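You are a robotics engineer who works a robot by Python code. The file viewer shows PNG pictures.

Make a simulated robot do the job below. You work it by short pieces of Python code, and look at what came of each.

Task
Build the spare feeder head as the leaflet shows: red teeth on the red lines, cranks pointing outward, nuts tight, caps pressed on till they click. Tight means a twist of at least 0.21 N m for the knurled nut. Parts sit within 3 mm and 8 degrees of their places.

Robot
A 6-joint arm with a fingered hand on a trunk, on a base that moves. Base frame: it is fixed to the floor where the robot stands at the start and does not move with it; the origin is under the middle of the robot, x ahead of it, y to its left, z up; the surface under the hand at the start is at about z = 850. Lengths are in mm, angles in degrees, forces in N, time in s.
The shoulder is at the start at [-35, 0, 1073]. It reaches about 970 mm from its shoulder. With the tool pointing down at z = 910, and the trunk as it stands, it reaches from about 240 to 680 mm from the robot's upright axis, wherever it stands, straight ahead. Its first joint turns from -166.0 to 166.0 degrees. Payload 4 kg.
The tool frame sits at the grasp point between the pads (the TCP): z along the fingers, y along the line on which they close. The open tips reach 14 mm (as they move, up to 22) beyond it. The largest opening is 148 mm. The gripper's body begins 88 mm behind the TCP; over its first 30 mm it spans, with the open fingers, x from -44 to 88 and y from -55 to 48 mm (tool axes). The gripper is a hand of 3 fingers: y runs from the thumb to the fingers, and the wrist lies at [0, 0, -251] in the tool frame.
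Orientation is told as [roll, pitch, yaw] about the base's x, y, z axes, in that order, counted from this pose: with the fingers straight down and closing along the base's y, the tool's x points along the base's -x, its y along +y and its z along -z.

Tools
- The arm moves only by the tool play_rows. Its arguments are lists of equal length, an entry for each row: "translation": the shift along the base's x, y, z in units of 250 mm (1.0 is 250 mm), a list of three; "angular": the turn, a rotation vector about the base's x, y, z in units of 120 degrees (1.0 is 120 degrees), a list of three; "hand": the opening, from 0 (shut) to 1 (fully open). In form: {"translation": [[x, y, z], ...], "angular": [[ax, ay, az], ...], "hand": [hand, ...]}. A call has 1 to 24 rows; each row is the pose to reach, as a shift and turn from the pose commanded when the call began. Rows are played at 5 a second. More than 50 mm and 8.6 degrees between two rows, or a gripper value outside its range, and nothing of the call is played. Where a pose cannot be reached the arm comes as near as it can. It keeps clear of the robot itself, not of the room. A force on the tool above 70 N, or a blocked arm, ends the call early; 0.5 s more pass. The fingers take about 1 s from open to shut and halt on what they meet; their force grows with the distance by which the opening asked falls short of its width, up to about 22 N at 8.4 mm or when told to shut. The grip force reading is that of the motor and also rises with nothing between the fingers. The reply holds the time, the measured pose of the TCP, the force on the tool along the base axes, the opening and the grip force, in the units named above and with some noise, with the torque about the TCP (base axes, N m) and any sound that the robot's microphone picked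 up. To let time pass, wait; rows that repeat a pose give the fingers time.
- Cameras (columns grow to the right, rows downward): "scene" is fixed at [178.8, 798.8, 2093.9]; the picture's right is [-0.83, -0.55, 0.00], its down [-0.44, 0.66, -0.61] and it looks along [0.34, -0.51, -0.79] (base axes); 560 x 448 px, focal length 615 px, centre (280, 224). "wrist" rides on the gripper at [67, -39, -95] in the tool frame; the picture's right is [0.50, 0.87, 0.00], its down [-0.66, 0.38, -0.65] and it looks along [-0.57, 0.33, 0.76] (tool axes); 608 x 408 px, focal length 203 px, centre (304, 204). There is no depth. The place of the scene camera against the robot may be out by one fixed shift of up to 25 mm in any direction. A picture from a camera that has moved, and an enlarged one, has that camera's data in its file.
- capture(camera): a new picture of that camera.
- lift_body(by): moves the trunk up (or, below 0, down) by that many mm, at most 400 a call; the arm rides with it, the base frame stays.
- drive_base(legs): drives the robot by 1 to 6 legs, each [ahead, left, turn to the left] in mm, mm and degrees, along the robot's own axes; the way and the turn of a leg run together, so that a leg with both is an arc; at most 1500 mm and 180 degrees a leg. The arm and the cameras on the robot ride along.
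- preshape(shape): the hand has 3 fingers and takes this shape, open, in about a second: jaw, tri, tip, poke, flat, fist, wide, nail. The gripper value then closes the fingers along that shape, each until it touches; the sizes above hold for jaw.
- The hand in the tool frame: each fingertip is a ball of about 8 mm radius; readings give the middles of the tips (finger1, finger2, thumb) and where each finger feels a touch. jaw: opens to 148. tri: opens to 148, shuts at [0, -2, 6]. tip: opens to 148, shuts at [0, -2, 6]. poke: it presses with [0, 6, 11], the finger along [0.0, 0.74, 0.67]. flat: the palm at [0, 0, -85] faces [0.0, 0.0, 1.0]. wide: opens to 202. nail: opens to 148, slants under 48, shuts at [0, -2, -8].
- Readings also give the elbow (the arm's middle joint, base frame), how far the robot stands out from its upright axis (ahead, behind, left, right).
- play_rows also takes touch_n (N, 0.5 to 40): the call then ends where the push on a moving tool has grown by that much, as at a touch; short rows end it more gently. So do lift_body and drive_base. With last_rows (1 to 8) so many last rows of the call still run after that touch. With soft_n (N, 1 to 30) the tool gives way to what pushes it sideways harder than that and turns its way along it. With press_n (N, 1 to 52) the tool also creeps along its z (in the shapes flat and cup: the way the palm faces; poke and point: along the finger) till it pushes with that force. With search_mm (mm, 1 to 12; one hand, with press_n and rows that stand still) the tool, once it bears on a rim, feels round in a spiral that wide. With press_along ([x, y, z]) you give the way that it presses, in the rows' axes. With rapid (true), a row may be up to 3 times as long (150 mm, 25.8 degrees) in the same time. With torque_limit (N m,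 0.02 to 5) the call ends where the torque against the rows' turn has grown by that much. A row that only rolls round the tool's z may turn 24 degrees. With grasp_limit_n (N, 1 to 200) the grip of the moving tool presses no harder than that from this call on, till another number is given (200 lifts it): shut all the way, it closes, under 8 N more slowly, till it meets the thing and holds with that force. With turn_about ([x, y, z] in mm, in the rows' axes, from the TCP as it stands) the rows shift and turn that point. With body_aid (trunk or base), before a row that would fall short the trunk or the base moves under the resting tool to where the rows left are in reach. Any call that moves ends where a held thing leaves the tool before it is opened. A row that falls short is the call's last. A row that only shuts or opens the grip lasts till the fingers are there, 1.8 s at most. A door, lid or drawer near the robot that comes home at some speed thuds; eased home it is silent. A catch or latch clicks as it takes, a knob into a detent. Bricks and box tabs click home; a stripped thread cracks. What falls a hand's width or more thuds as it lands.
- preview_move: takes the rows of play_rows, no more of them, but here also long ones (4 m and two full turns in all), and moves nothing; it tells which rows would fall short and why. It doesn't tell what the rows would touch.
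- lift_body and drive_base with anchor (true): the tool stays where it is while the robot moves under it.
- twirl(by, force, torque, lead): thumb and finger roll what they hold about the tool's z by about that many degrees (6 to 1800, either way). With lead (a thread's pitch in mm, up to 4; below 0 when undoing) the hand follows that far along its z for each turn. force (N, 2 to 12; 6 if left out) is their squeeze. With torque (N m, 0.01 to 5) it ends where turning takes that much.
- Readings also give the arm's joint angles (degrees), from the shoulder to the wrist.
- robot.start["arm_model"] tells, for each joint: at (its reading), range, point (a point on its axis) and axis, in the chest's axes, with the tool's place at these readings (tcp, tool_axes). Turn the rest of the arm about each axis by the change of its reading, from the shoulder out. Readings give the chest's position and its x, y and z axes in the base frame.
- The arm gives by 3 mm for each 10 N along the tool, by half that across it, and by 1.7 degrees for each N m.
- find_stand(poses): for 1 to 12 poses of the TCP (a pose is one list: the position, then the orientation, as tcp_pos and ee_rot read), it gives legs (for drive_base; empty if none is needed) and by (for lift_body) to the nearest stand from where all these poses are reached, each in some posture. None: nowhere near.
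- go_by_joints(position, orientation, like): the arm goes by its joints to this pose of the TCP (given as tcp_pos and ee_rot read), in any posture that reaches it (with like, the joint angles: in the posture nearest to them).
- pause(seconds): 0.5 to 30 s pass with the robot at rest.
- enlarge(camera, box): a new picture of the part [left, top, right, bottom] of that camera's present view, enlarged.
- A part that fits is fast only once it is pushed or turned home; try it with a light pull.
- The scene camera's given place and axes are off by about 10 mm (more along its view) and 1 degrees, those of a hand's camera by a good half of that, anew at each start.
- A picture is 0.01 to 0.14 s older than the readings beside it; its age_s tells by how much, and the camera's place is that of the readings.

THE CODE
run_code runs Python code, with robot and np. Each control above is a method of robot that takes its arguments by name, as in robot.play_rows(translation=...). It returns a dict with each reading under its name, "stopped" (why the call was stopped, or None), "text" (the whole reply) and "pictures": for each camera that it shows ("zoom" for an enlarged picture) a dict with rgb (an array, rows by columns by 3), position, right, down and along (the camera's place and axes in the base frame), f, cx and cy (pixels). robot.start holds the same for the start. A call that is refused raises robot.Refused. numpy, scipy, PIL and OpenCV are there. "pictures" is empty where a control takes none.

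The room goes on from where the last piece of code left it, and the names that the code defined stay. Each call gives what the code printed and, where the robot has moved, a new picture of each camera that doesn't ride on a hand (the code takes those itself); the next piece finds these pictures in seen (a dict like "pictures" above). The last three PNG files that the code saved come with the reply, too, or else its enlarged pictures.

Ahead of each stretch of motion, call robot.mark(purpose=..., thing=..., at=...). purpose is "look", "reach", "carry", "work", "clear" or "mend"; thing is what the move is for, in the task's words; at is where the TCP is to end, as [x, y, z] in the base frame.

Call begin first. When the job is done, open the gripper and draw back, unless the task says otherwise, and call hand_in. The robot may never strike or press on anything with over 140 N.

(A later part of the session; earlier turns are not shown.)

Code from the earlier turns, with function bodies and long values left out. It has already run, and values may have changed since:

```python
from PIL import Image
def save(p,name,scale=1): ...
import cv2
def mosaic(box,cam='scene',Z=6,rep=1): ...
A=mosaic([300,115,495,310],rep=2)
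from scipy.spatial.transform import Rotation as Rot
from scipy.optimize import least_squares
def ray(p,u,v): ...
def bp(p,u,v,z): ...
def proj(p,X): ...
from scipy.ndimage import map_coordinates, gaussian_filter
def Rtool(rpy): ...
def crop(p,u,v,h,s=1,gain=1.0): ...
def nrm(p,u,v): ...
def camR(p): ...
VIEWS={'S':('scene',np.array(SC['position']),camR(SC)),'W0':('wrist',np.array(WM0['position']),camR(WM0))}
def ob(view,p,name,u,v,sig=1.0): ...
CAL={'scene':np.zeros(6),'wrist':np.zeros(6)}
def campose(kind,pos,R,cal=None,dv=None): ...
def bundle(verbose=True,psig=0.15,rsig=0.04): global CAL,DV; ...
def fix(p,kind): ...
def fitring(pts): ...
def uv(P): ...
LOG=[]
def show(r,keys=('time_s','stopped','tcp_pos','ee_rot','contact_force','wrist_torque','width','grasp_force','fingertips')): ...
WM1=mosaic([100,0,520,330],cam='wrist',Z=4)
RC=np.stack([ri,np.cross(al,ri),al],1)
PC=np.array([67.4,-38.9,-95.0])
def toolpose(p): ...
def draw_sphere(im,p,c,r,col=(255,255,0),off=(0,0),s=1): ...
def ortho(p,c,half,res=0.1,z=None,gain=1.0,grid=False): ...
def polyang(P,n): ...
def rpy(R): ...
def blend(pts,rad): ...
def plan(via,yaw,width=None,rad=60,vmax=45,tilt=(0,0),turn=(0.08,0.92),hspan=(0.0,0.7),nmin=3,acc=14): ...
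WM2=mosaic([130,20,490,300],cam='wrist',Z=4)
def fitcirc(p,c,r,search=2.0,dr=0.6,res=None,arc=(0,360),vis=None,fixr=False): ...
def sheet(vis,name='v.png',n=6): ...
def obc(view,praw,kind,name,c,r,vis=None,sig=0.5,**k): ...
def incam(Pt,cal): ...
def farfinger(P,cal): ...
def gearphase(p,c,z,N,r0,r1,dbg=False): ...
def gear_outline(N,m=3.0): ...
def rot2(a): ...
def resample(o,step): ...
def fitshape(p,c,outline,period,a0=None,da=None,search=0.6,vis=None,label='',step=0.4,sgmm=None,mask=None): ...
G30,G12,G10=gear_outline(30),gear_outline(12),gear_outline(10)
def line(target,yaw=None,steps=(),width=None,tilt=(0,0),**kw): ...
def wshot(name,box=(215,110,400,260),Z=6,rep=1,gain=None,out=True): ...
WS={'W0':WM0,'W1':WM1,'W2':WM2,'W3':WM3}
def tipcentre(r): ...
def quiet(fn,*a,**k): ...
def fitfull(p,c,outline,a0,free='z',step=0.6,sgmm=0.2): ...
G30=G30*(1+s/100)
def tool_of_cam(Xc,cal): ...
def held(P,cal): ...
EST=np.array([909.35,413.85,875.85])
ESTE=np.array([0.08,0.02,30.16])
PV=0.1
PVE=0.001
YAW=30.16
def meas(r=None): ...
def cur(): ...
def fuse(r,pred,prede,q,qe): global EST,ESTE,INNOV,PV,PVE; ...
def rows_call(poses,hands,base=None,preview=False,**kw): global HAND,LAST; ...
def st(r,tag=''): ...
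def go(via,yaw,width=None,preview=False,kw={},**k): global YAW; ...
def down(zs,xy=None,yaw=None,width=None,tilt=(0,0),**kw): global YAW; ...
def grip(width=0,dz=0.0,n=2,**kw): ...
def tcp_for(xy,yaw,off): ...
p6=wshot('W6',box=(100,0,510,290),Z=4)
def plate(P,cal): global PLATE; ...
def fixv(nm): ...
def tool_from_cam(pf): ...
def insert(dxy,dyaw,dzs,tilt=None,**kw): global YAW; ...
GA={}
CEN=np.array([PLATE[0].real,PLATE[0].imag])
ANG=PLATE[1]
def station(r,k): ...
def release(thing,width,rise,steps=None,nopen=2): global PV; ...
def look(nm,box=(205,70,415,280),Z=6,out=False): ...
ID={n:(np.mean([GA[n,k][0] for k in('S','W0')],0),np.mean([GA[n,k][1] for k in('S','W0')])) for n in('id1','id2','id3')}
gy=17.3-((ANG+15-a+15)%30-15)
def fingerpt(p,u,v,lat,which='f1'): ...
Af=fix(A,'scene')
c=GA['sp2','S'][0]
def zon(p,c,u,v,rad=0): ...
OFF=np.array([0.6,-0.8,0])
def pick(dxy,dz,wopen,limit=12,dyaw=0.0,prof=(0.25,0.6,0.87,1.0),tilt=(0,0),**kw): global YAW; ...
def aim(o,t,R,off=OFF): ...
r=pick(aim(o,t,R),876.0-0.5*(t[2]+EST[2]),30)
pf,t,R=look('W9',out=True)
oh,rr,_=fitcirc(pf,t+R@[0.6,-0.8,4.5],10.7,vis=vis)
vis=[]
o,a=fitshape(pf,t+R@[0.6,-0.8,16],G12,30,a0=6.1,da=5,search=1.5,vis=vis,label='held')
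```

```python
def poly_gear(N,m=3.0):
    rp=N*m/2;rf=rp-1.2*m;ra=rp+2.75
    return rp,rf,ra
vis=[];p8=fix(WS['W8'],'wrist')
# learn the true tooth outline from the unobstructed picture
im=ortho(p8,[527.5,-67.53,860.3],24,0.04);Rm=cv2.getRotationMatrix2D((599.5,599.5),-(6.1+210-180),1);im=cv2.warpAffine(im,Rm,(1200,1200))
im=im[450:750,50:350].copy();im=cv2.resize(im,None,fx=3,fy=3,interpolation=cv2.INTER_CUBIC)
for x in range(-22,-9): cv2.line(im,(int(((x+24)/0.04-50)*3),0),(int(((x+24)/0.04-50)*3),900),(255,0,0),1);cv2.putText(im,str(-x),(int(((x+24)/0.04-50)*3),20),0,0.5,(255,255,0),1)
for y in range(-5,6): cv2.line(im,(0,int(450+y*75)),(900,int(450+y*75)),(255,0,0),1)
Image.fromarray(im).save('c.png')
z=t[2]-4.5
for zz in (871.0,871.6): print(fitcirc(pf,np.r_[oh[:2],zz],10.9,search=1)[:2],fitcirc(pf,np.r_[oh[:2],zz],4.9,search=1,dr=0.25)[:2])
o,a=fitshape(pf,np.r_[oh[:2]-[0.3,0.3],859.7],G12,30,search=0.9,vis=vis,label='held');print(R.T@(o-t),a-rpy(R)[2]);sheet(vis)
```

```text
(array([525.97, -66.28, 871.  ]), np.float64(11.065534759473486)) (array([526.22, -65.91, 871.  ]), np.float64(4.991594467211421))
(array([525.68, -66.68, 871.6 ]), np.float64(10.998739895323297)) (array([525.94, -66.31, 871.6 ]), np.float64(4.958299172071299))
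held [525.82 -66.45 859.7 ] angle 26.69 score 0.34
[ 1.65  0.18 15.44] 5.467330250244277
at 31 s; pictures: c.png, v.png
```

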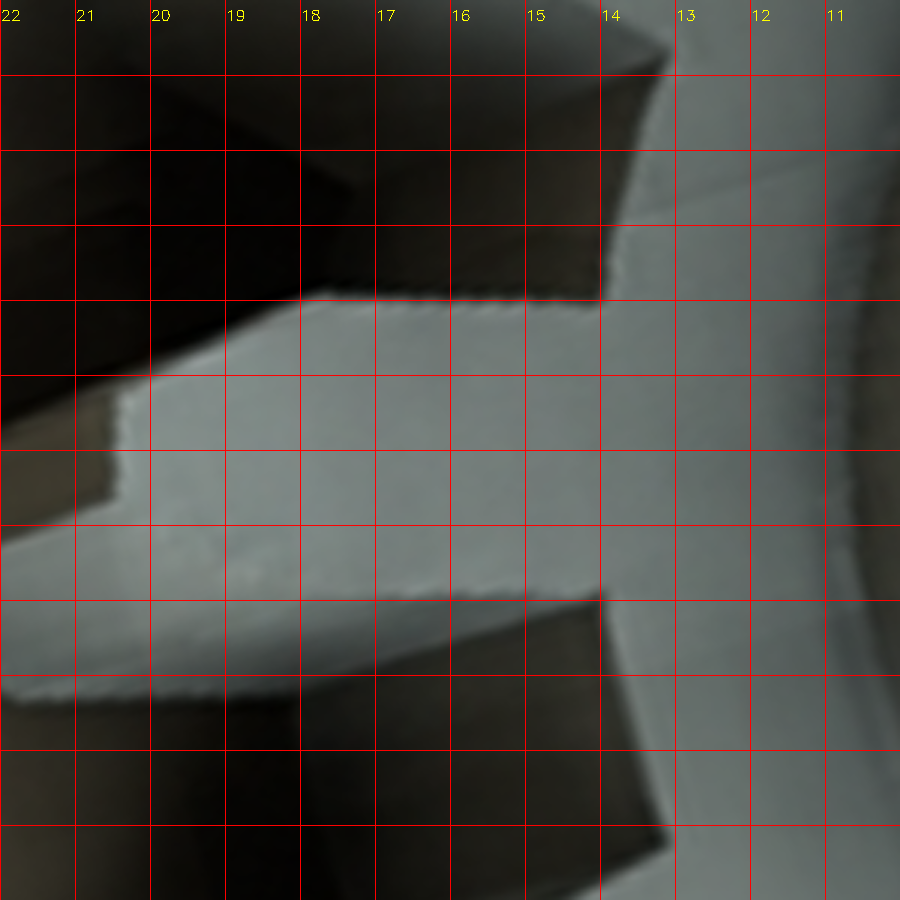

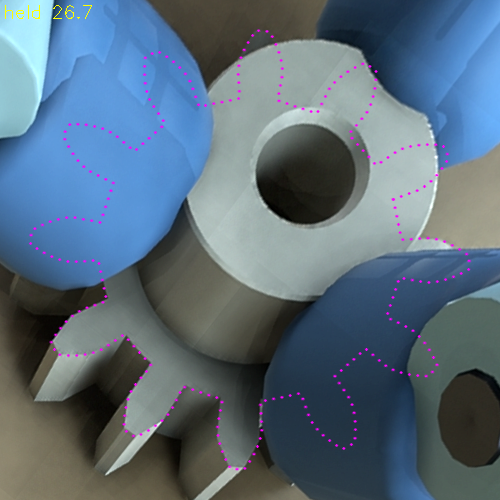

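```python
def gear_poly(N):
    rp=N*1.5;rf=rp-3.75;x0=np.sqrt(rf**2-4);one=np.array([(x0,-2),(rp,-2.03),(rp+2.68,-0.75),(rp+2.68,0.75),(rp,2.03),(x0,2)])
    return np.vstack([one@rot2(k*360/N).T for k in range(N)])
G12,G10=gear_poly(12),gear_poly(10)
ZPIN,ZST=894.9,919.8
REFS={}
for k in 'ABC': REFS['pin'+k]=(np.r_[station(96,k),ZPIN],2.8);REFS['i'+k]=(np.r_[station(63,k),ZPIN],2.8)
for k in 'abc': REFS['st'+k.upper()]=(np.r_[station(83.72,k),ZST],3.0)
REFS['sunhub']=(np.r_[CEN,898.2],16.0)
def locate(pf,refs=None,vis=None,smin=0.8,search=2.6):
    H,W=pf['rgb'].shape[:2];got=[]
    for n in (refs or REFS):
        X,rr=REFS[n]
        if (X-pf['position'])@pf['along']<30: continue
        q=proj(pf,[X+[a*(rr+1),b*(rr+1),0] for a in(-1,1) for b in(-1,1)])
        if q.min()<0 or q[:,0].max()>W or q[:,1].max()>H: continue
        v=[];o,_,s=fitcirc(pf,X,rr,search=search,fixr=True,vis=v)
        if s>=smin: got.append((n,X,proj(pf,o),s,o-X,v[0]))
    if len(got)>2:
        D=np.array([g[4][:2] for g in got]);S=np.array([g[3] for g in got]);sup=[(S*(np.linalg.norm(D-d,axis=1)<1.0)).sum() for d in D]
        d0=D[int(np.argmax(sup))];got=[g for g in got if np.linalg.norm(g[4][:2]-d0)<1.3]
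    def mk(x):
        q=dict(pf);Rz=Rot.from_euler('z',x[3],degrees=True).as_matrix();q.update(position=pf['position']+x[:3],right=Rz@pf['right'],down=Rz@pf['down'],along=Rz@pf['along']);return q
    def f(x):
        q=mk(x);return np.concatenate([(bp(q,*g[2],g[1][2])-g[1])[:2]/0.1 for g in got]+[x[:2]/3,[x[2]/0.7,x[3]/0.1]])
    s=least_squares(f,np.zeros(4),loss='soft_l1');e=f(s.x)[:2*len(got)].reshape(-1,2)*0.1
    print('locate',s.x,{g[0]:(round(g[3],2),np.round(ee,2).tolist()) for g,ee in zip(got,e)})
    if vis is not None:
        for g in got: cv2.putText(g[5],g[0],(3,16),0,0.55,(255,255,0),1);vis.append(g[5])
    return mk(s.x)
def small(pf,name='w.png',w=820,marks=()):
    im=pf['rgb'];im=np.clip(im*min(2.0,235/np.percentile(im,99)),0,255).astype(np.uint8)
    for X in marks: cv2.drawMarker(im,tuple(np.round(proj(pf,X)).astype(int).tolist()),(255,0,255),cv2.MARKER_CROSS,14,2)
    s=w/im.shape[1];return cv2.resize(im,None,fx=s,fy=s,interpolation=cv2.INTER_AREA)
def report(pf,vis,marks=(),name='w.png',w=820):
    a=small(pf,w=w,marks=marks);h=a.shape[0];tiles=[cv2.resize(v,(h//2,h//2),interpolation=cv2.INTER_AREA) for v in vis]
    while len(tiles)%2: tiles.append(np.zeros((h//2,h//2,3),np.uint8))
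    cols=[np.vstack([tiles[i],tiles[i+1],np.zeros((h-2*(h//2),h//2,3),np.uint8)]) for i in range(0,len(tiles),2)]
    Image.fromarray(np.hstack([a]+cols)).save(name)
def held_idler(pf,vis,guess=(1.2,0,3.8),a0=None):
    t,R=tool_from_cam(pf)
    oh,rr,s=fitcirc(pf,t+R@np.array(guess),4.95,search=2,dr=0.15)
    oo,r2,s=fitcirc(pf,oh,10.97,search=0.8,dr=0.2)
    o,a=fitshape(pf,oo-[0,0,11.9],G12,30,search=0.6,vis=vis,label='idler',a0=a0,da=3)
    print('  bore',R.T@(oh-t),round(rr,2),'rim',R.T@(oo-t),round(r2,2),'teeth',R.T@(o-t),'rel angle',round((a-rpy(R)[2])%30,2));return o,a,R.T@(o-t),oo
vis=[];o,a,off,_=held_idler(pf,vis)
def carry(thing,xy,z,yaw,zt,lift=None,zfinal=None,**k):
    robot.mark(purpose='carry',thing=thing,at=[float(xy[0]),float(xy[1]),float(zfinal or z)])
    via=[np.r_[EST[:2],lift or zt],np.r_[xy,zt],np.r_[xy,z]];k.setdefault('rad',45);k.setdefault('turn',(0.2,0.9))
    pr=go(via,yaw,preview=True,**k)
    assert 'every row is in reach' in pr['text'],pr['text']
    return go(via,yaw,**k)
yaw=ESTE[2]+(ANG+15-a+15)%30-15;xy=tcp_for(station(63,'A'),yaw,off)
r=carry('idler gear',xy,927,yaw,985,zfinal=901)
pf,t,R=look('W10',box=(90,0,520,290),Z=5);vis=[];pf=locate(pf,vis=vis);o,a,off,oo=held_idler(pf,vis,a0=ANG+15)
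print('need',station(63,'A')-o[:2],(ANG+15-a+15)%30-15);report(pf,vis)
```

```text
idler [525.87 -66.35 859.44] angle 26.67 score 0.34
  bore [1.37 0.4  3.8 ] 4.97 rim [1.74 0.15 3.8 ] 11.03 teeth [ 1.57  0.25 15.7 ] rel angle 5.45
12 rows; every row is in reach
go 12 rows t 33.8 | stop None | est [587.85 157.91 927.08] innov [1.51 0.28 0.11] rpy [-0.01 -0.17 26.95] | F [-0.2, -0.9, -0.7] T [-0.01, 0.02, -0.02] w 20.1 g 11.8 {'touch': [[10.3, 5.0, 5.0], [-8.0, 3.6, 5.2], [2.5, -10.1, 5.7]]}
locate [-0.21 -0.44  0.11 -0.13] {'pinC': (np.float64(1.02), [-0.01, 0.0]), 'iC': (np.float64(1.13), [0.04, -0.16]), 'stA': (np.float64(1.56), [-0.03, -0.0]), 'stC': (np.float64(1.38), [-0.04, 0.14]), 'sunhub': (np.float64(1.15), [0.03, 0.01])}
idler [586.44 157.02 911.35] angle 3.18 score 0.31
  bore [1.38 0.32 3.8 ] 4.99 rim [1.68 0.04 3.8 ] 11.08 teeth [ 1.75  0.23 15.7 ] rel angle 6.28
need [-1.29  0.19] -0.8826978202341937
at 34 s; pictures: scene, w.png
```

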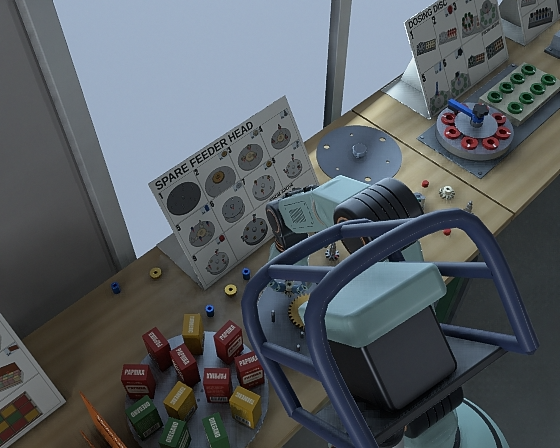

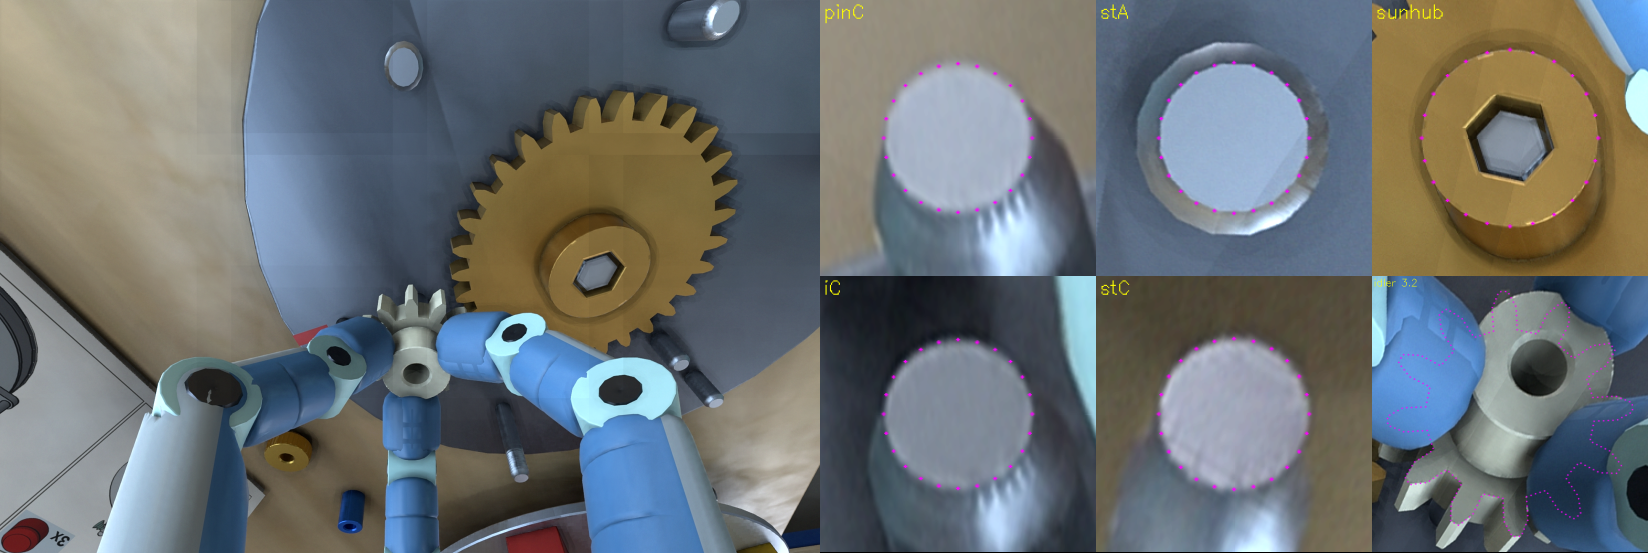

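```python
r=insert(np.array([-1.5,0.06]),-0.45,[2,2.5,1.5,1.5,2,3,2.5,1.5,1.5,2,2,2,1.5,1,1,1,1,1],tilt=(0,0),touch_n=6)
pf,t,R=look('W11',box=(90,0,520,290),Z=5);vis=[];pf=locate(pf,vis=vis);o,a,off,oo=held_idler(pf,vis,a0=ANG+15)
print('need',station(63,'A')-o[:2],(ANG+15-a+15)%30-15,'tool',tool_from_cam(pf)[0]);report(pf,vis[-1:])
```

```text
insert t 37.9 | stop stopped in row 18: the force on the tool changed by as much as was asked; the commanded pose now lies on the row's line, as far along as the tool got | est [586.28 157.77 900.23] innov [-0.07 -0.38  3.65] rpy [-0.05  0.31 26.44] | F [1.6, 0.4, 0.2] T [0.0, -0.01, -0.02] w 20.1 g 11.6 {'touch': [[10.6, 5.0, 5.7], [-9.4, 5.1, 5.9], [2.4, -11.9, 5.0]]}
locate [ 0.29  0.59  0.58 -0.  ] {'iA': (np.float64(0.95), [-0.11, -0.25]), 'pinC': (np.float64(1.17), [-0.01, 0.03]), 'iC': (np.float64(1.3), [0.03, -0.12]), 'stA': (np.float64(1.57), [0.03, 0.0]), 'stC': (np.float64(1.46), [-0.03, 0.06]), 'sunhub': (np.float64(0.84), [0.06, 0.2])}
idler [585.13 157.53 884.86] angle 1.88 score 0.33
  bore [1.42 0.37 3.8 ] 4.78 rim [ 1.35 -0.01  3.8 ] 11.01 teeth [ 1.24  0.09 15.7 ] rel angle 5.48
need [ 0.02 -0.32] 0.41371039190438097 tool [586.35 158.06 900.56]
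at 38 s; pictures: scene, w.png
```

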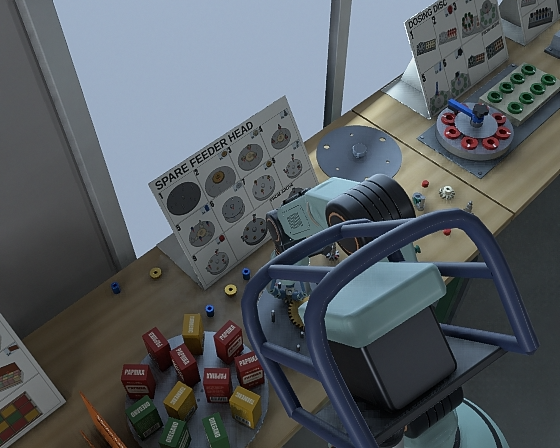

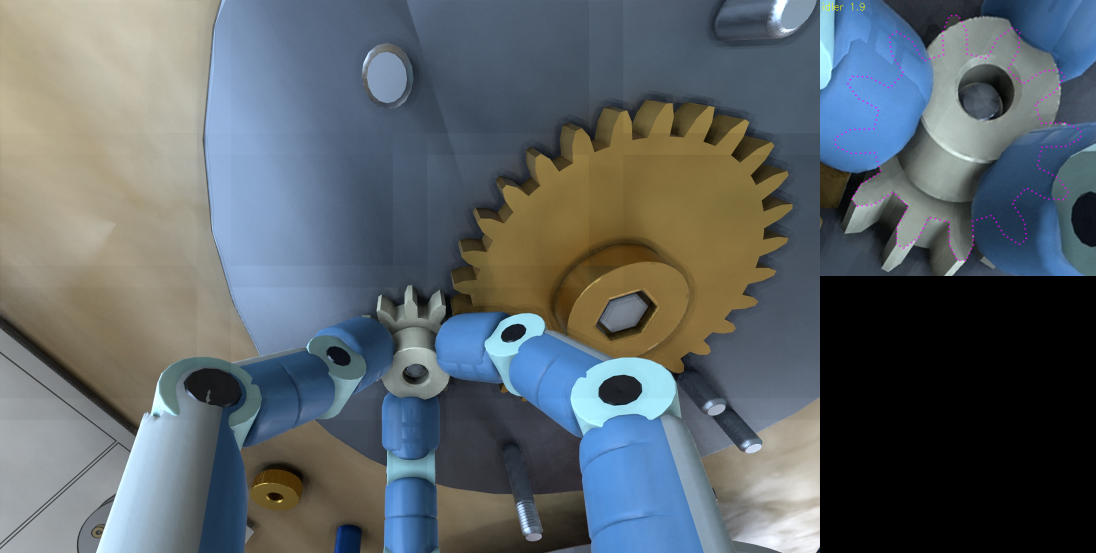

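```python
OFF=np.array([1.35,0.2,0])
def reach(thing,xy,z,yaw,width,zt,zfinal,lift=None,**k):
    robot.mark(purpose='reach',thing=thing,at=[float(xy[0]),float(xy[1]),float(zfinal)])
    via=[np.r_[EST[:2],lift or zt],np.r_[xy,zt],np.r_[xy,z]];k.setdefault('rad',50)
    pr=go(via,yaw,width,preview=True,**k)
    assert 'every row is in reach' in pr['text'],pr['text']
    return go(via,yaw,width,**k)
def after_release(r):
    global ESTE,PVE
    t,e=meas(r);ESTE[:2]=e[:2];PVE=0.003
r=release('idler gear',31,32);after_release(r)
pf,t,R=look('W12',box=(90,0,520,290),Z=4);vis=[];pf=locate(pf)
fitshape(pf,np.r_[station(63,'A'),885.3],G12,30,vis=vis,label='idler A');fitshape(pf,np.r_[CEN,885.3],G30,12,a0=ANG,da=1,label='sun',step=0.8)
c,a=ID['id2'];gy=17.3-(ANG+15-a)%30-30
r=reach('idler gear',tcp_for(c[:2],gy,OFF),905,gy,32,965,876)
pf2,t,R=look('W13');o,a=fitshape(pf2,np.r_[c[:2],860],G12,30,a0=a,da=3,search=2.5,vis=vis,label='id2');print(aim(o,t,R,OFF));report(pf,vis)
```

```text
release t 40.1 | stop None | est [585.44 157.86 931.31] innov [-1.07  0.12 -1.17] rpy [-0.07  0.35 26.43] | F [-0.7, 0.4, -0.4] T [-0.01, -0.02, 0.02] w 30.4 g 0.1 
locate [-0.01  0.22  0.79 -0.05] {'stA': (np.float64(1.53), [-0.02, 0.0]), 'stC': (np.float64(1.28), [-0.05, 0.02]), 'sunhub': (np.float64(0.92), [0.08, -0.03])}
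idler A [585.04 157.25 885.3 ] angle 1.63 score 0.73
sun [523.67 171.1  885.3 ] angle -12.7 score 0.91
12 rows; every row is in reach
go 12 rows t 42.8 | stop None | est [366.18 -13.95 905.24] innov [-0.21  1.08  0.29] rpy [  0.13   0.07 -24.31] | F [-0.3, 0.2, 0.7] T [-0.02, -0.01, 0.0] w 30.4 g 0.0 
id2 [363.32 -15.31 860.  ] angle 20.74 score 0.91
[-1.92 -2.3 ]
at 43 s; pictures: scene, w.png
```

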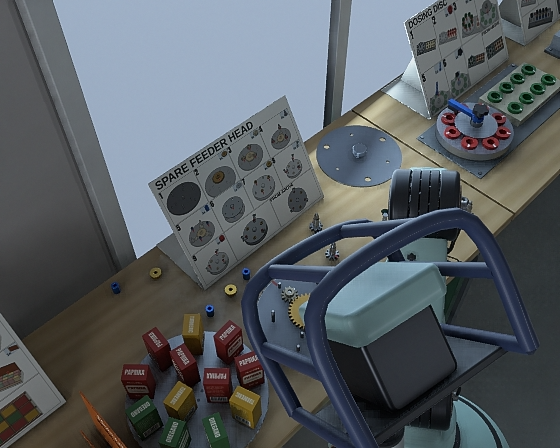

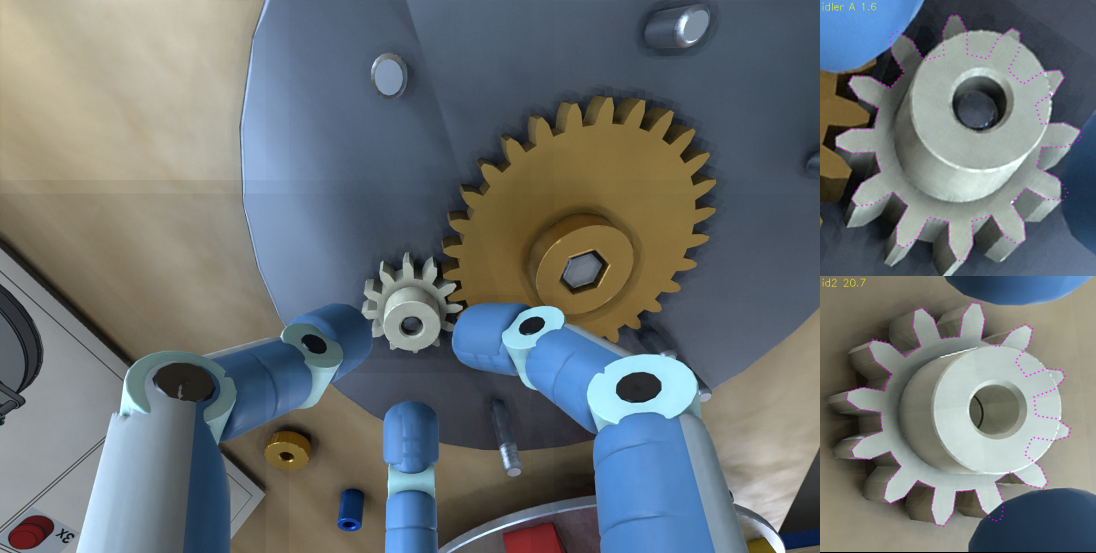

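```python
def idler_to_hover(o,t,R,k,nm):
    r=pick(aim(o,t,R,OFF),876.2-0.5*(t[2]+EST[2]),30)
    pf,t,R=look(nm+'a');vis=[];o,a,off,_=held_idler(pf,vis)
    assert 17<r['width']<23
    d=(ANG+15-a)%30;yaw=ESTE[2]+d;yaw=yaw+30*np.round((17.3-yaw)/30);xy=tcp_for(station(63,k),yaw,off)
    r=carry('idler gear',xy,927,yaw,985,zfinal=901)
    pf,t,R=look(nm+'b',box=(90,0,520,290),Z=5);vis=[];pf=locate(pf,vis=None);o,a,off,oo=held_idler(pf,vis,a0=ANG+15)
    cen=0.5*(o+oo)[:2];need=station(63,k)-cen;print('need',need,(ANG+15-a+15)%30-15,'tool',tool_from_cam(pf)[0]);report(pf,vis);return need,(ANG+15-a+15)%30-15
need,dy=idler_to_hover(o,t,R,'C','W14')
```

```text
pick t 45.2 | stop None | est [364.85 -15.87 876.3 ] innov [1.19 0.76 0.13] rpy [ -0.05  -0.19 -24.28] | F [0.6, -0.1, -0.3] T [-0.01, -0.02, 0.0] w 16.9 g 12.2 {'mean force': [0.06, 0.19, 0.28], 'touch': [[8.8, 5.6, 5.8], [-9.5, 6.6, 6.2], [-0.1, -8.5, 5.2]]}
   >> mean force: [0.06, 0.19, 0.28]
   tips [[14.1, 7.8, 6.7], [-14.3, 8.6, 5.9], [0.2, -15.1, 5.5]] (array([-0.31,  0.88]), np.float64(15.983905489896584))
idler [364.77 -14.83 860.74] angle 22.85 score 0.32
  bore [0.25 0.26 3.81] 4.87 rim [0.34 0.24 3.8 ] 10.66 teeth [ 0.59  0.58 15.7 ] rel angle 17.12
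Traceback (most recent call last):
  File "code38", line 10, in <module>
    need,dy=idler_to_hover(o,t,R,'C','W14')
            ~~~~~~~~~~~~~~^^^^^^^^^^^^^^^^^
  File "code38", line 5, in idler_to_hover
    assert 17<r['width']<23
           ^^^^^^^^^^^^^^^^
AssertionError
at 45 s; pictures: scene, 391_zoom.png, 392_zoom.png, 393_zoom.png
```

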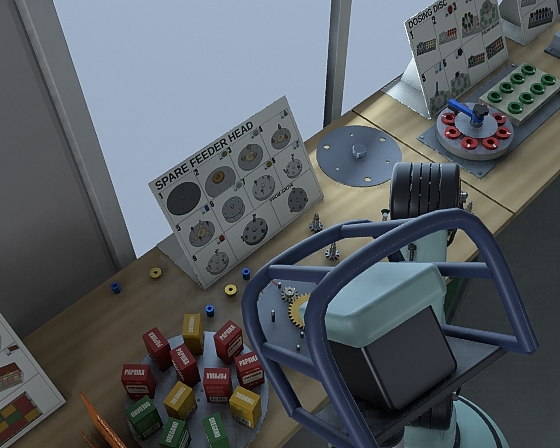

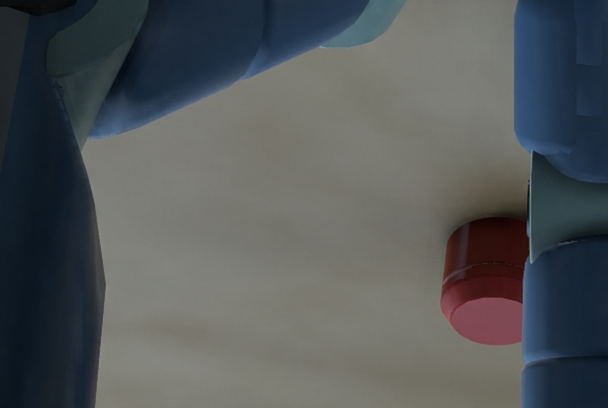

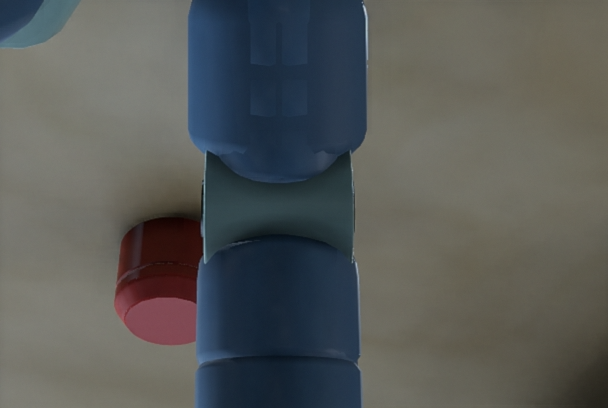

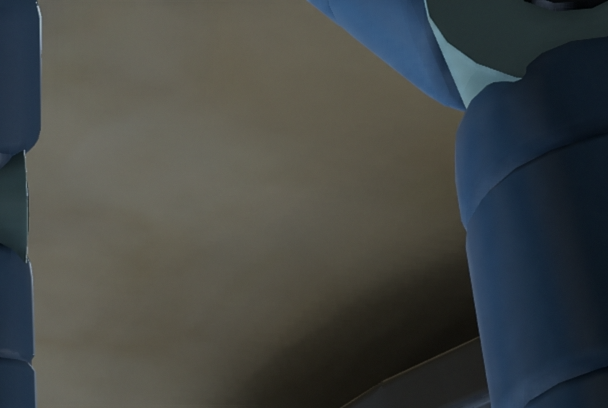

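```python
pf=fix(WS['W14a'],'wrist');vis=[]
for g in (4.5,5.5): held_idler(pf,vis,guess=(0,0.5,g))
a_=WS['W9']['rgb'][440:900,400:850];b_=WS['W14a']['rgb'][440:900,400:850]
Image.fromarray(np.clip(np.hstack([a_,b_])*1.4,0,255).astype(np.uint8)).save('w.png')
```

```text
idler [365.29 -14.77 860.05] angle 22.86 score 0.31
  bore [-0.24  0.57  4.5 ] 4.91 rim [-0.14  0.54  4.5 ] 10.74 teeth [ 0.15  0.85 16.4 ] rel angle 17.14
idler [365.89 -14.68 859.05] angle 22.92 score 0.31
  bore [-0.94  1.01  5.5 ] 4.96 rim [-0.85  0.99  5.5 ] 10.85 teeth [-0.36  1.18 17.4 ] rel angle 17.19
at 45 s; pictures: w.png
```

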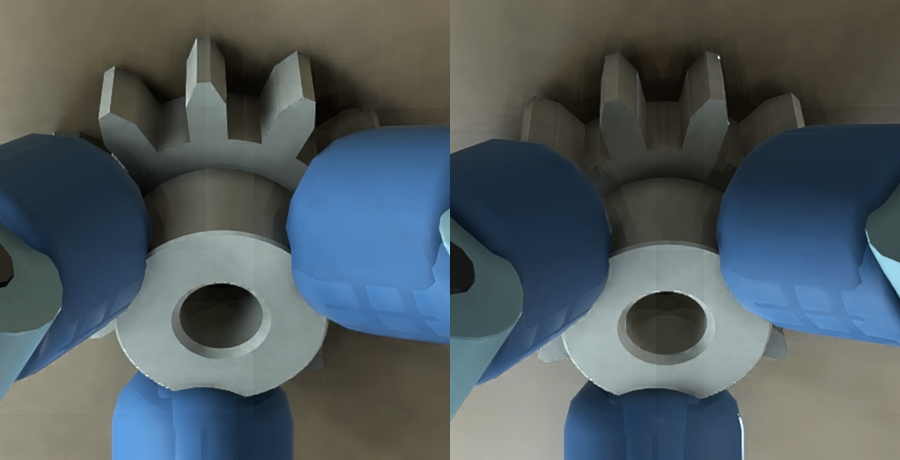

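```python
def part_outline(G,a,camaz,span=62):
    # only the teeth that face the camera, between the fingers
    P,Nn=resample(G,0.25);ang=(np.degrees(np.arctan2(P[:,1],P[:,0]))+a-camaz+180)%360-180;m=np.abs(ang)<span;return P[m],Nn[m]
def fitedges(p,c,P,Nn,a0,dofs=(1,1,1,1),w=0.5,prior=None):
    """edge-based fit of a planar outline: x,y,z,angle"""
    im=np.log(p['rgb'].astype(np.float32)+12);im=np.stack([gaussian_filter(im[...,k],0.8) for k in range(3)]);x=np.r_[c,a0].astype(float)
    def pts(x): 
        Rr=rot2(x[3]);Q=P@Rr.T+x[:2];n=Nn@Rr.T;return np.c_[Q,np.full(len(Q),x[2])],np.c_[n,np.zeros(len(Q))]
    for ww in (w,w*0.6,w*0.45):
        X,n=pts(x);s=np.linspace(-ww,ww,25);q=proj(p,X[:,None]+n[:,None]*s[None,:,None])-0.5
        v=np.stack([map_coordinates(im[k],[q[...,1],q[...,0]],order=3 if False else 1) for k in range(3)]);g=np.sqrt((np.diff(v,axis=2)**2).sum(0));sm=0.5*(s[1:]+s[:-1])
        i=g.argmax(1);gm=g.max(1);wg=np.clip(g-0.6*gm[:,None],0,None);wg*=np.abs(sm[None]-sm[i][:,None])<ww*0.45;d=(wg*sm).sum(1)/(wg.sum(1)+1e-9)
        ok=(i>0)&(i<len(sm)-1)&(gm>2.0*np.median(g,1))&(gm/(s[1]-s[0])>0.25);E=proj(p,X+n*d[:,None])[ok]
        o=p['position'];D=np.array(p['along'])+np.outer((E[:,0]-p['cx'])/p['f'],p['right'])+np.outer((E[:,1]-p['cy'])/p['f'],p['down']);x0=x.copy()
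        def f(y):
            X,n=pts(y);B_=o+D*((y[2]-o[2])/D[:,2])[:,None];return np.r_[((B_-X[ok])*n[ok]).sum(1)/0.05,(y-x0)*(1-np.array(dofs))*1e3,[] if prior is None else prior(y)]
        so=least_squares(f,x,loss='cauchy');x=so.x
    return x,int(ok.sum()),float(np.median(np.abs(so.fun[:ok.sum()]))*0.05)
def held_gear(pf,G,N,guess,vis,a0=None,label='gear',search=1.4):
    t,R=tool_from_cam(pf);camaz=rpy(R)[2]+210
    (o,a),_=quiet(fitshape,pf,t+R@np.array(guess),G,360/N,search=search,vis=vis,label=label,a0=a0,da=3)
    P,Nn=part_outline(G,a,camaz,50);x,n,e=fitedges(pf,o,P,Nn,a)
    print('  %s in tool'%label,R.T@(x[:3]-t),'rel angle',round((x[3]-rpy(R)[2])%(360/N),2),'n',n,'err',round(e,3));return x[:3],x[3],R.T@(x[:3]-t)
for nm,g in (('W9',(1.5,.2,15.6)),('W10',(1.5,.2,15.6)),('W11',(1.5,.2,15.6)),('W14a',(0,.8,16.4))): held_gear(fix(WS[nm],'wrist'),G12,12,g,[],label=nm,search=0.6)
for nm,c,a in (('W8',[527.5,-67.5,860.3],6.1),('W13',[363.3,-15.3,860],20.7),('W12',[585.04,157.25,885.3],1.6)):
    p=fix(WS[nm],'wrist');P,Nn=part_outline(G12,a,rpy(tool_from_cam(p)[1])[2]+210,100);print(nm,fitedges(p,c,P,Nn,a),tool_from_cam(p)[0])
Image.fromarray(np.zeros((8,8,3),np.uint8)).save('w.png')
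```

```text
W9 in tool [ 1.4   0.42 16.  ] rel angle 5.49 n 65 err 0.027
  W10 in tool [ 1.8   0.07 15.44] rel angle 5.8 n 13 err 0.024
  W11 in tool [ 1.64 -0.09 14.93] rel angle 5.42 n 10 err 0.03
  W14a in tool [-0.04  0.56 16.4 ] rel angle 15.85 n 40 err 0.033
W8 (array([528.36, -66.61, 858.29,   6.15]), 13, 0.03250603238230867) [527.34 -66.26 905.43]
W13 (array([364.5 , -15.13, 857.78,  20.85]), 11, 0.12012756028296404) [366.39 -13.75 905.18]
W12 (array([584.93, 156.92, 884.85,   1.85]), 32, 0.020288381490381993) [585.06 157.35 930.72]
at 45 s; pictures: w.png
```

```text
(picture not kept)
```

```python
def fitedges(p,c,P,Nn,a0,dofs=(1,1,1,1),w=0.7,prior=None,gmin=0.2):
    x=np.r_[c,a0].astype(float);q=proj(p,x[:3]);px=np.linalg.norm(x[:3]-p['position'])/p['f']
    im=np.log(p['rgb'].astype(np.float32)+12);im=np.stack([gaussian_filter(im[...,k],0.7) for k in range(3)])
    def pts(x): 
        Rr=rot2(x[3]);Q=P@Rr.T+x[:2];n=Nn@Rr.T;return np.c_[Q,np.full(len(Q),x[2])],np.c_[n,np.zeros(len(Q))]
    for ww in (w,max(0.5*w,3.5*px),3.2*px):
        X,n=pts(x);s=np.linspace(-ww,ww,33);q=proj(p,X[:,None]+n[:,None]*s[None,:,None])-0.5
        v=np.stack([map_coordinates(im[k],[q[...,1],q[...,0]],order=1) for k in range(3)]);g=np.sqrt((np.diff(v,axis=2)**2).sum(0));sm=0.5*(s[1:]+s[:-1]);g=gaussian_filter(g,(0,0.5*px/(s[1]-s[0])))
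        i=g.argmax(1);gm=g.max(1);wg=np.clip(g-0.7*gm[:,None],0,None);wg*=np.abs(sm[None]-sm[i][:,None])<2*px;d=(wg*sm).sum(1)/(wg.sum(1)+1e-9)
        ok=(i>1)&(i<len(sm)-2)&(gm/(s[1]-s[0])>gmin)&(gm>1.6*g.min(1));E=proj(p,X+n*d[:,None])[ok]
        o=p['position'];D=np.array(p['along'])+np.outer((E[:,0]-p['cx'])/p['f'],p['right'])+np.outer((E[:,1]-p['cy'])/p['f'],p['down']);x0=x.copy()
        def f(y):
            X,n=pts(y);B_=o+D*((y[2]-o[2])/D[:,2])[:,None];return np.r_[((B_-X[ok])*n[ok]).sum(1)/0.06,(y-x0)*((1-np.array(dofs))*1e3+1e-2),[] if prior is None else prior(y)]
        so=least_squares(f,x,loss='cauchy');x=so.x
    return x,int(ok.sum()),float(np.median(np.abs(so.fun[:ok.sum()]))*0.06)
for nm,g in (('W9',(1.5,.2,15.6)),('W10',(1.5,.2,15.6)),('W11',(1.5,.2,15.6)),('W14a',(0,.8,16.4))): held_gear(fix(WS[nm],'wrist'),G12,12,g,[],label=nm,search=0.6)
for nm,c,a in (('W8',[527.5,-67.5,860.3],6.1),('W13',[363.3,-15.3,860],20.7),('W12',[585.04,157.25,885.3],1.6)):
    p=fix(WS[nm],'wrist');P,Nn=part_outline(G12,a,rpy(tool_from_cam(p)[1])[2]+210,100);print(nm,fitedges(p,c,P,Nn,a),tool_from_cam(p)[0])
Image.fromarray(np.zeros((8,8,3),np.uint8)).save('w.png')
```

```text
W9 in tool [ 1.37  0.4  16.06] rel angle 5.44 n 207 err 0.028
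  W10 in tool [ 1.56  0.17 15.82] rel angle 5.81 n 194 err 0.029
  W11 in tool [ 1.25  0.02 15.57] rel angle 5.19 n 205 err 0.036
  W14a in tool [-0.68  0.97 17.59] rel angle 16.0 n 165 err 0.039
W8 (array([527.87, -66.98, 859.15,   6.08]), 477, 0.02860809871335365) [527.34 -66.26 905.43]
W13 (array([364.15, -15.25, 858.5 ,  20.68]), 495, 0.025145421976345478) [366.39 -13.75 905.18]
W12 (array([584.93, 157.02, 884.66,   1.7 ]), 441, 0.03263970731918645) [585.06 157.35 930.72]
at 45 s; pictures: w.png
```

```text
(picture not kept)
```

```python
def locate(pf,refs=None,vis=None,smin=0.8,search=2.6,_l=locate):
    q,txt=quiet(_l,pf,refs,vis,smin,search);print(txt.replace('np.float64','').strip());return q
def idler_carry(a,off,k,nm):
    d=(ANG+15-a)%30;yaw=ESTE[2]+d;yaw=yaw+30*np.round((17.3-yaw)/30);xy=tcp_for(station(63,k),yaw,off)
    r=carry('idler gear',xy,911.3+off[2],yaw,985,zfinal=901)
    pf,t,R=look(nm,box=(90,0,520,290),Z=5);vis=[];pf=locate(pf);o,a,off=held_gear(pf,G12,12,off,vis,a0=ANG+15,search=0.9)
    need=station(63,k)-o[:2];print('need',need,(ANG+15-a+15)%30-15,'face z',o[2]);report(pf,vis);return need,(ANG+15-a+15)%30-15,o[2]
o,a,off=held_gear(fix(WS['W14a'],'wrist'),G12,12,(-0.6,1,17.5),[],search=0.6)
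need,dy,zf=idler_carry(a,off,'C','W14b')
```

```text
gear in tool [-0.69  0.98 17.6 ] rel angle 16.0 n 166 err 0.039
13 rows; every row is in reach
go 13 rows t 48.2 | stop None | est [503.74 230.04 928.44] innov [-1.   -0.04 -0.56] rpy [ 0.02 -0.06 16.34] | F [0.3, 0.2, -0.4] T [0.01, 0.0, -0.01] w 16.9 g 12.4 {'touch': [[8.7, 6.3, 5.4], [-10.7, 6.9, 4.0], [0.8, -8.6, 4.4]]}
locate [ 1.55 -0.05  1.06 -0.  ] {'stB': ((0.93), [0.02, -0.0]), 'sunhub': ((0.81), [-0.02, 0.0])}
  gear in tool [-0.88  1.29 17.54] rel angle 16.49 n 170 err 0.052
need [-0.24 -0.09] -0.5664311821950729 face z 911.5701220690178
at 48 s; pictures: scene, w.png
```

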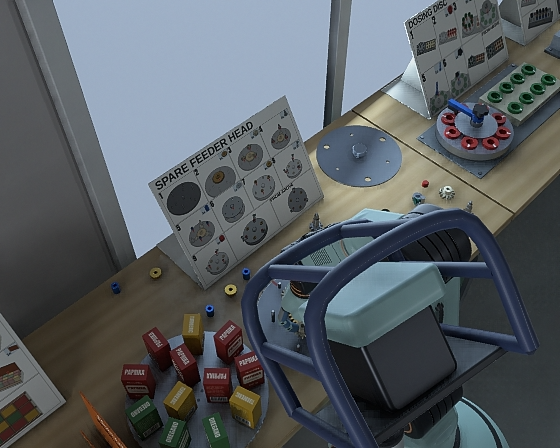

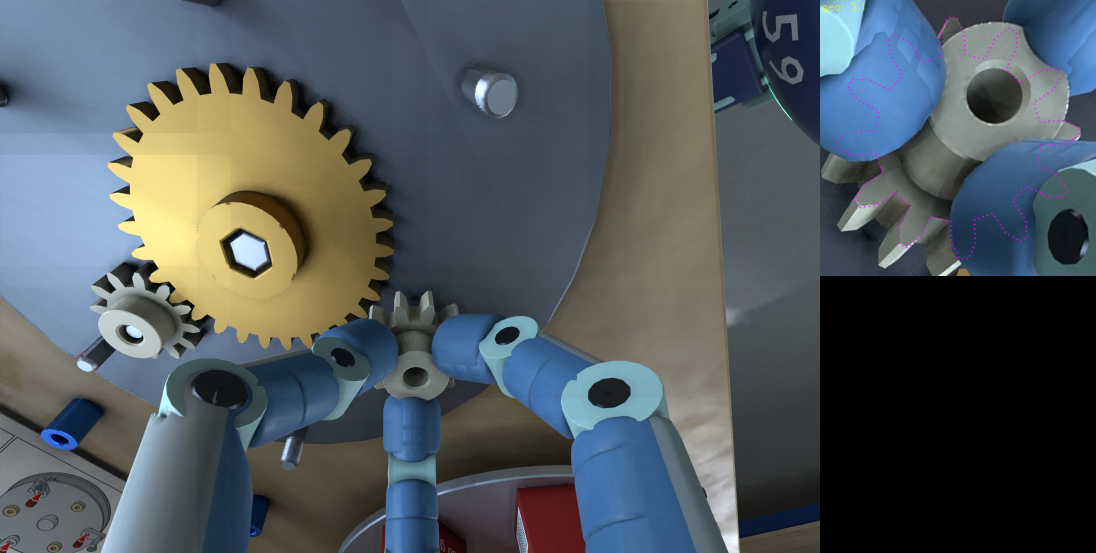

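```python
G30p=gear_poly(30)
def suncheck(pf):
    P,Nn=resample(G30p,0.6);x,n,e=fitedges(pf,np.r_[CEN,885.3],P,Nn,ANG);print('sun off',x-np.r_[CEN,885.3,ANG],n,round(e,3));return x-np.r_[CEN,885.3,ANG]
pf=locate(fix(WS['W14b'],'wrist'));d=suncheck(pf)
assert np.abs(d[:2]).max()<0.6
def idler_insert(need,dy,zf,k,nm,off):
    h=zf-885.3;st_=np.array([2,2.5,1.5,1.5,2,3,2.5,1.5,1.5,2,2,2,1.5,1,1,1,1,1.0]);st_[:2]+=(h-26)/2
    r=insert(need,dy,st_,tilt=(0,0),touch_n=6)
    pf,t,R=look(nm,box=(90,0,520,290),Z=5);vis=[];pf=locate(pf);o,a,off=held_gear(pf,G12,12,off,vis,a0=ANG+15,search=0.9)
    print('left',station(63,k)-o[:2],(ANG+15-a+15)%30-15,'face z',o[2]);report(pf,vis,w=700);return o[2]
zf=idler_insert(need+0.5*d[:2],dy*0.6,zf,'C','W15',[-0.8,1.1,17.5])
```

```text
locate [ 1.55 -0.05  1.06 -0.  ] {'stB': ((0.93), [0.02, -0.0]), 'sunhub': ((0.81), [-0.02, 0.0])}
sun off [ 0.28  0.14 -1.06  0.07] 763 0.06
insert t 50.2 | stop stopped in row 7: the force on the tool changed by as much as was asked; the commanded pose now lies on the row's line, as far along as the tool got | est [504.11 229.37 920.26] innov [ 0.79 -1.33 22.59] rpy [ 0.04 -0.05 15.81] | F [0.7, -0.3, 3.4] T [0.04, 0.01, -0.01] w 16.6 g 12.2 {'touch': [[9.3, 5.9, 4.6], [-9.6, 7.1, 6.4], [0.2, -9.2, 5.1]]}
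locate [ 1.06 -0.91  1.15  0.15] {'pinA': ((1.2), [-0.12, 0.06]), 'iA': ((1.12), [-0.0, -0.04]), 'stC': ((0.97), [0.13, -0.01])}
  gear in tool [-1.18  1.46 17.14] rel angle 14.73 n 172 err 0.058
left [-0.66  1.7 ] 1.607805664201532 face z 903.7550384567414
at 50 s; pictures: scene, w.png
```

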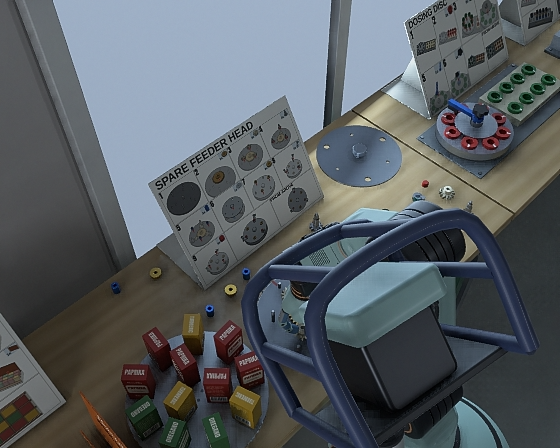

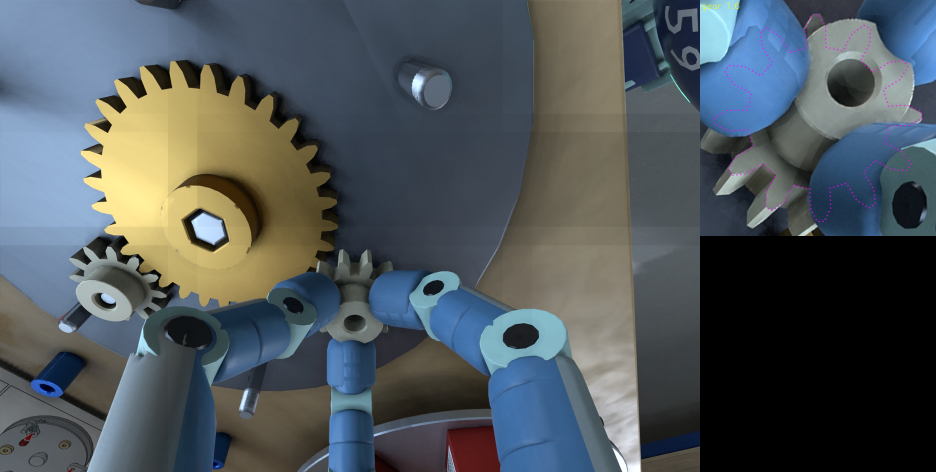

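```python
pf=locate(fix(WS['W15'],'wrist'));d=suncheck(pf)
for l in LOG[-3:]: print([x for x in l.splitlines() if x.startswith(('tcp_pos','joint an','chest p','robot x'))])
o,a,off=held_gear(pf,G12,12,[-1.1,1.4,17.2],[],a0=ANG+15,search=0.9)
need=station(63,'C')-o[:2]+0.6*d[:2];print(need)
robot.mark(purpose='work',thing='idler gear',at=[float(EST[0]+need[0]),float(EST[1]+need[1]),902])
r=insert(need,1.0,[0,0.5,1,1.5,2,2,1.5,1.5,2,2,2,1.5,1,1,1,1,1],tilt=(0,0),touch_n=7)
pf,t,R=look('W16',box=(90,0,520,290),Z=5);vis=[];pf=locate(pf);d=suncheck(pf);o,a,off=held_gear(pf,G12,12,off,vis,a0=ANG+15,search=0.9)
print('left',station(63,'C')-o[:2],(ANG+15-a+15)%30-15,'face z',o[2]);report(pf,vis,w=700)
```

```text
locate [ 1.06 -0.91  1.15  0.15] {'pinA': ((1.2), [-0.12, 0.06]), 'iA': ((1.12), [-0.0, -0.04]), 'stC': ((0.97), [0.13, -0.01])}
sun off [ 0.39 -0.44 -0.01  0.19] 675 0.061
['tcp_pos: [366.3, -15.4, 876.2]', 'joint angles: [68.0, 14.6, 0.0, 133.9, 19.3, 28.9, -150.8]', 'robot x, y, heading: [261.4, 303.8, -0.4]', 'chest position: [195.9, 305.0, 1078.1]']
['tcp_pos: [504.4, 230.4, 928.9]', 'joint angles: [16.1, -5.7, 0.0, 141.9, 4.8, 34.6, -126.4]', 'robot x, y, heading: [261.4, 303.8, -0.4]', 'chest position: [195.9, 305.0, 1078.1]']
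['tcp_pos: [505.3, 229.0, 921.2]', 'joint angles: [16.3, -4.2, 0.0, 142.4, 5.2, 32.5, -126.5]', 'robot x, y, heading: [261.4, 303.8, -0.4]', 'chest position: [195.8, 305.0, 1078.1]']
  gear in tool [-1.17  1.46 17.14] rel angle 14.73 n 172 err 0.059
[-0.43  1.44]
insert t 54.4 | stop stopped in row 17: the force on the tool changed by as much as was asked; the commanded pose now lies on the row's line, as far along as the tool got | est [503.32 231.05 901.32] innov [-0.41  0.25  3.57] rpy [ 0.04 -0.13 16.78] | F [0.2, -1.0, 2.5] T [-0.01, -0.04, 0.01] w 18.1 g 11.9 {'touch': [[9.5, 7.0, 5.0], [-10.2, 8.2, 4.8], [-0.4, -9.0, 4.7]]}
locate [ 1.54 -1.06  0.59  0.02] {'pinA': ((0.86), [-0.41, 0.03]), 'iA': ((1.08), [-0.29, 0.03]), 'pinC': ((1.1), [-0.04, 0.18]), 'iC': ((0.98), [-0.0, 0.01]), 'stB': ((1.12), [0.04, -0.06]), 'stC': ((0.9), [0.25, -0.0]), 'sunhub': ((1.01), [0.52, -0.28])}
sun off [ 0.41 -0.23 -0.13  0.01] 588 0.059
  gear in tool [-0.9   1.68 16.31] rel angle 15.92 n 150 err 0.04
left [-0.   -0.57] -0.4112343142669417 face z 885.2332454660474
at 54 s; pictures: scene, w.png
```

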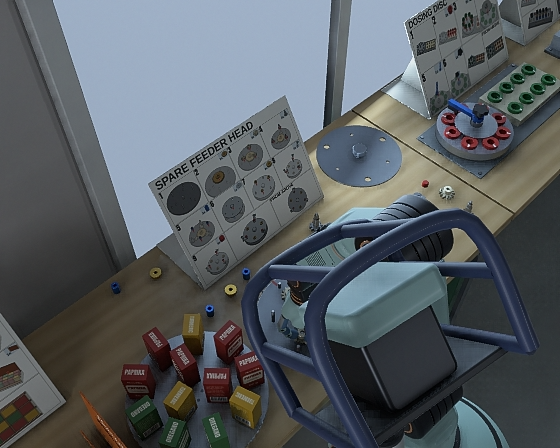

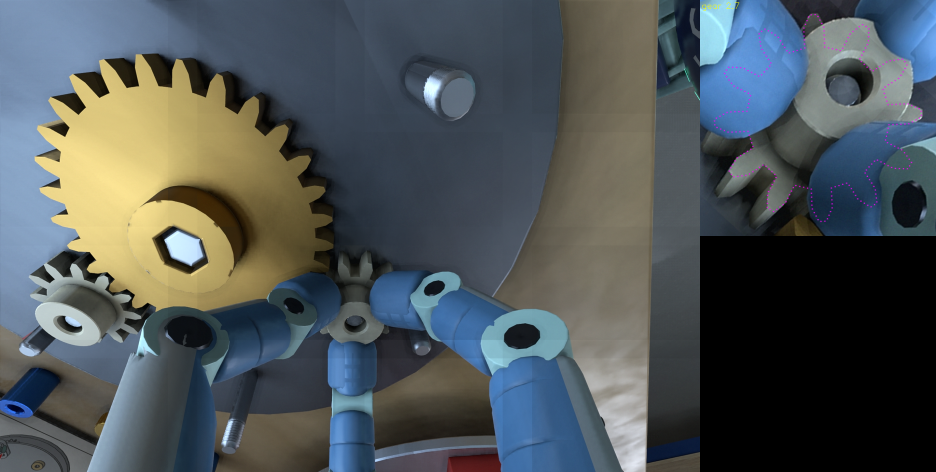

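```python
OFF=np.array([0.4,0.4,0])
r=release('idler gear',31,32);after_release(r)
pf,t,R=look('W17',box=(90,0,520,290),Z=4);vis=[];pf=locate(pf)
(o,a),_=quiet(fitshape,pf,np.r_[station(63,'C'),885.3],G12,30,vis=vis,label='idler C');print(o-np.r_[station(63,'C'),0],a)
c,a=ID['id3'];gy=17.3-(ANG+15-a)%30-30
r=reach('idler gear',tcp_for(c[:2]+[-1,-1],gy,OFF),905,gy,32,985,876,rad=70)
def see_gear(nm,G,N,c,a,vis,span=100):
    pf2,t,R=look(nm);(o,a),txt=quiet(fitshape,pf2,np.r_[c[:2],859],G,360/N,a0=a,da=3,search=3,vis=vis,label=nm)
    P,Nn=part_outline(G,a,rpy(R)[2]+210,span);x,n,e=fitedges(pf2,o,P,Nn,a);print(txt.strip(),'| fit',x,n,round(e,3),'aim',aim(x[:3],t,R,OFF),'depth',round(t[2]-x[2],2));return x[:3],x[3],t,R
o,a,t,R=see_gear('W18',G12,12,c,a,vis);report(pf,vis,w=700)
```

```text
release t 56.7 | stop None | est [502.88 230.03 932.03] innov [-0.56 -1.3  -1.64] rpy [ 0.05 -0.14 16.78] | F [0.5, 0.3, -0.3] T [0.02, 0.0, 0.01] w 30.1 g 0.0 
locate [ 1.15 -0.71  0.75 -0.  ] {'pinA': ((1.19), [-0.19, 0.01]), 'iA': ((1.09), [-0.03, 0.0]), 'stB': ((0.87), [0.02, -0.08]), 'stC': ((0.89), [0.33, 0.06])}
[  0.01   0.54 885.3 ] 2.4351131784131246
20 rows; every row is in reach
go 20 rows t 60.9 | stop None | est [ 411.84 -356.8   903.65] innov [ 1.05  0.97 -1.42] rpy [  0.27   0.2  -20.57] | F [-0.2, 0.4, -0.1] T [0.03, 0.01, 0.01] w 30.1 g 0.1 
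W18 [ 409.34 -358.2   859.  ] angle 24.44 score 0.94 | fit [ 409.42 -358.19  858.87   24.4 ] 497 0.024 aim [-2.13 -1.5 ] depth 44.64
at 61 s; pictures: scene, w.png
```

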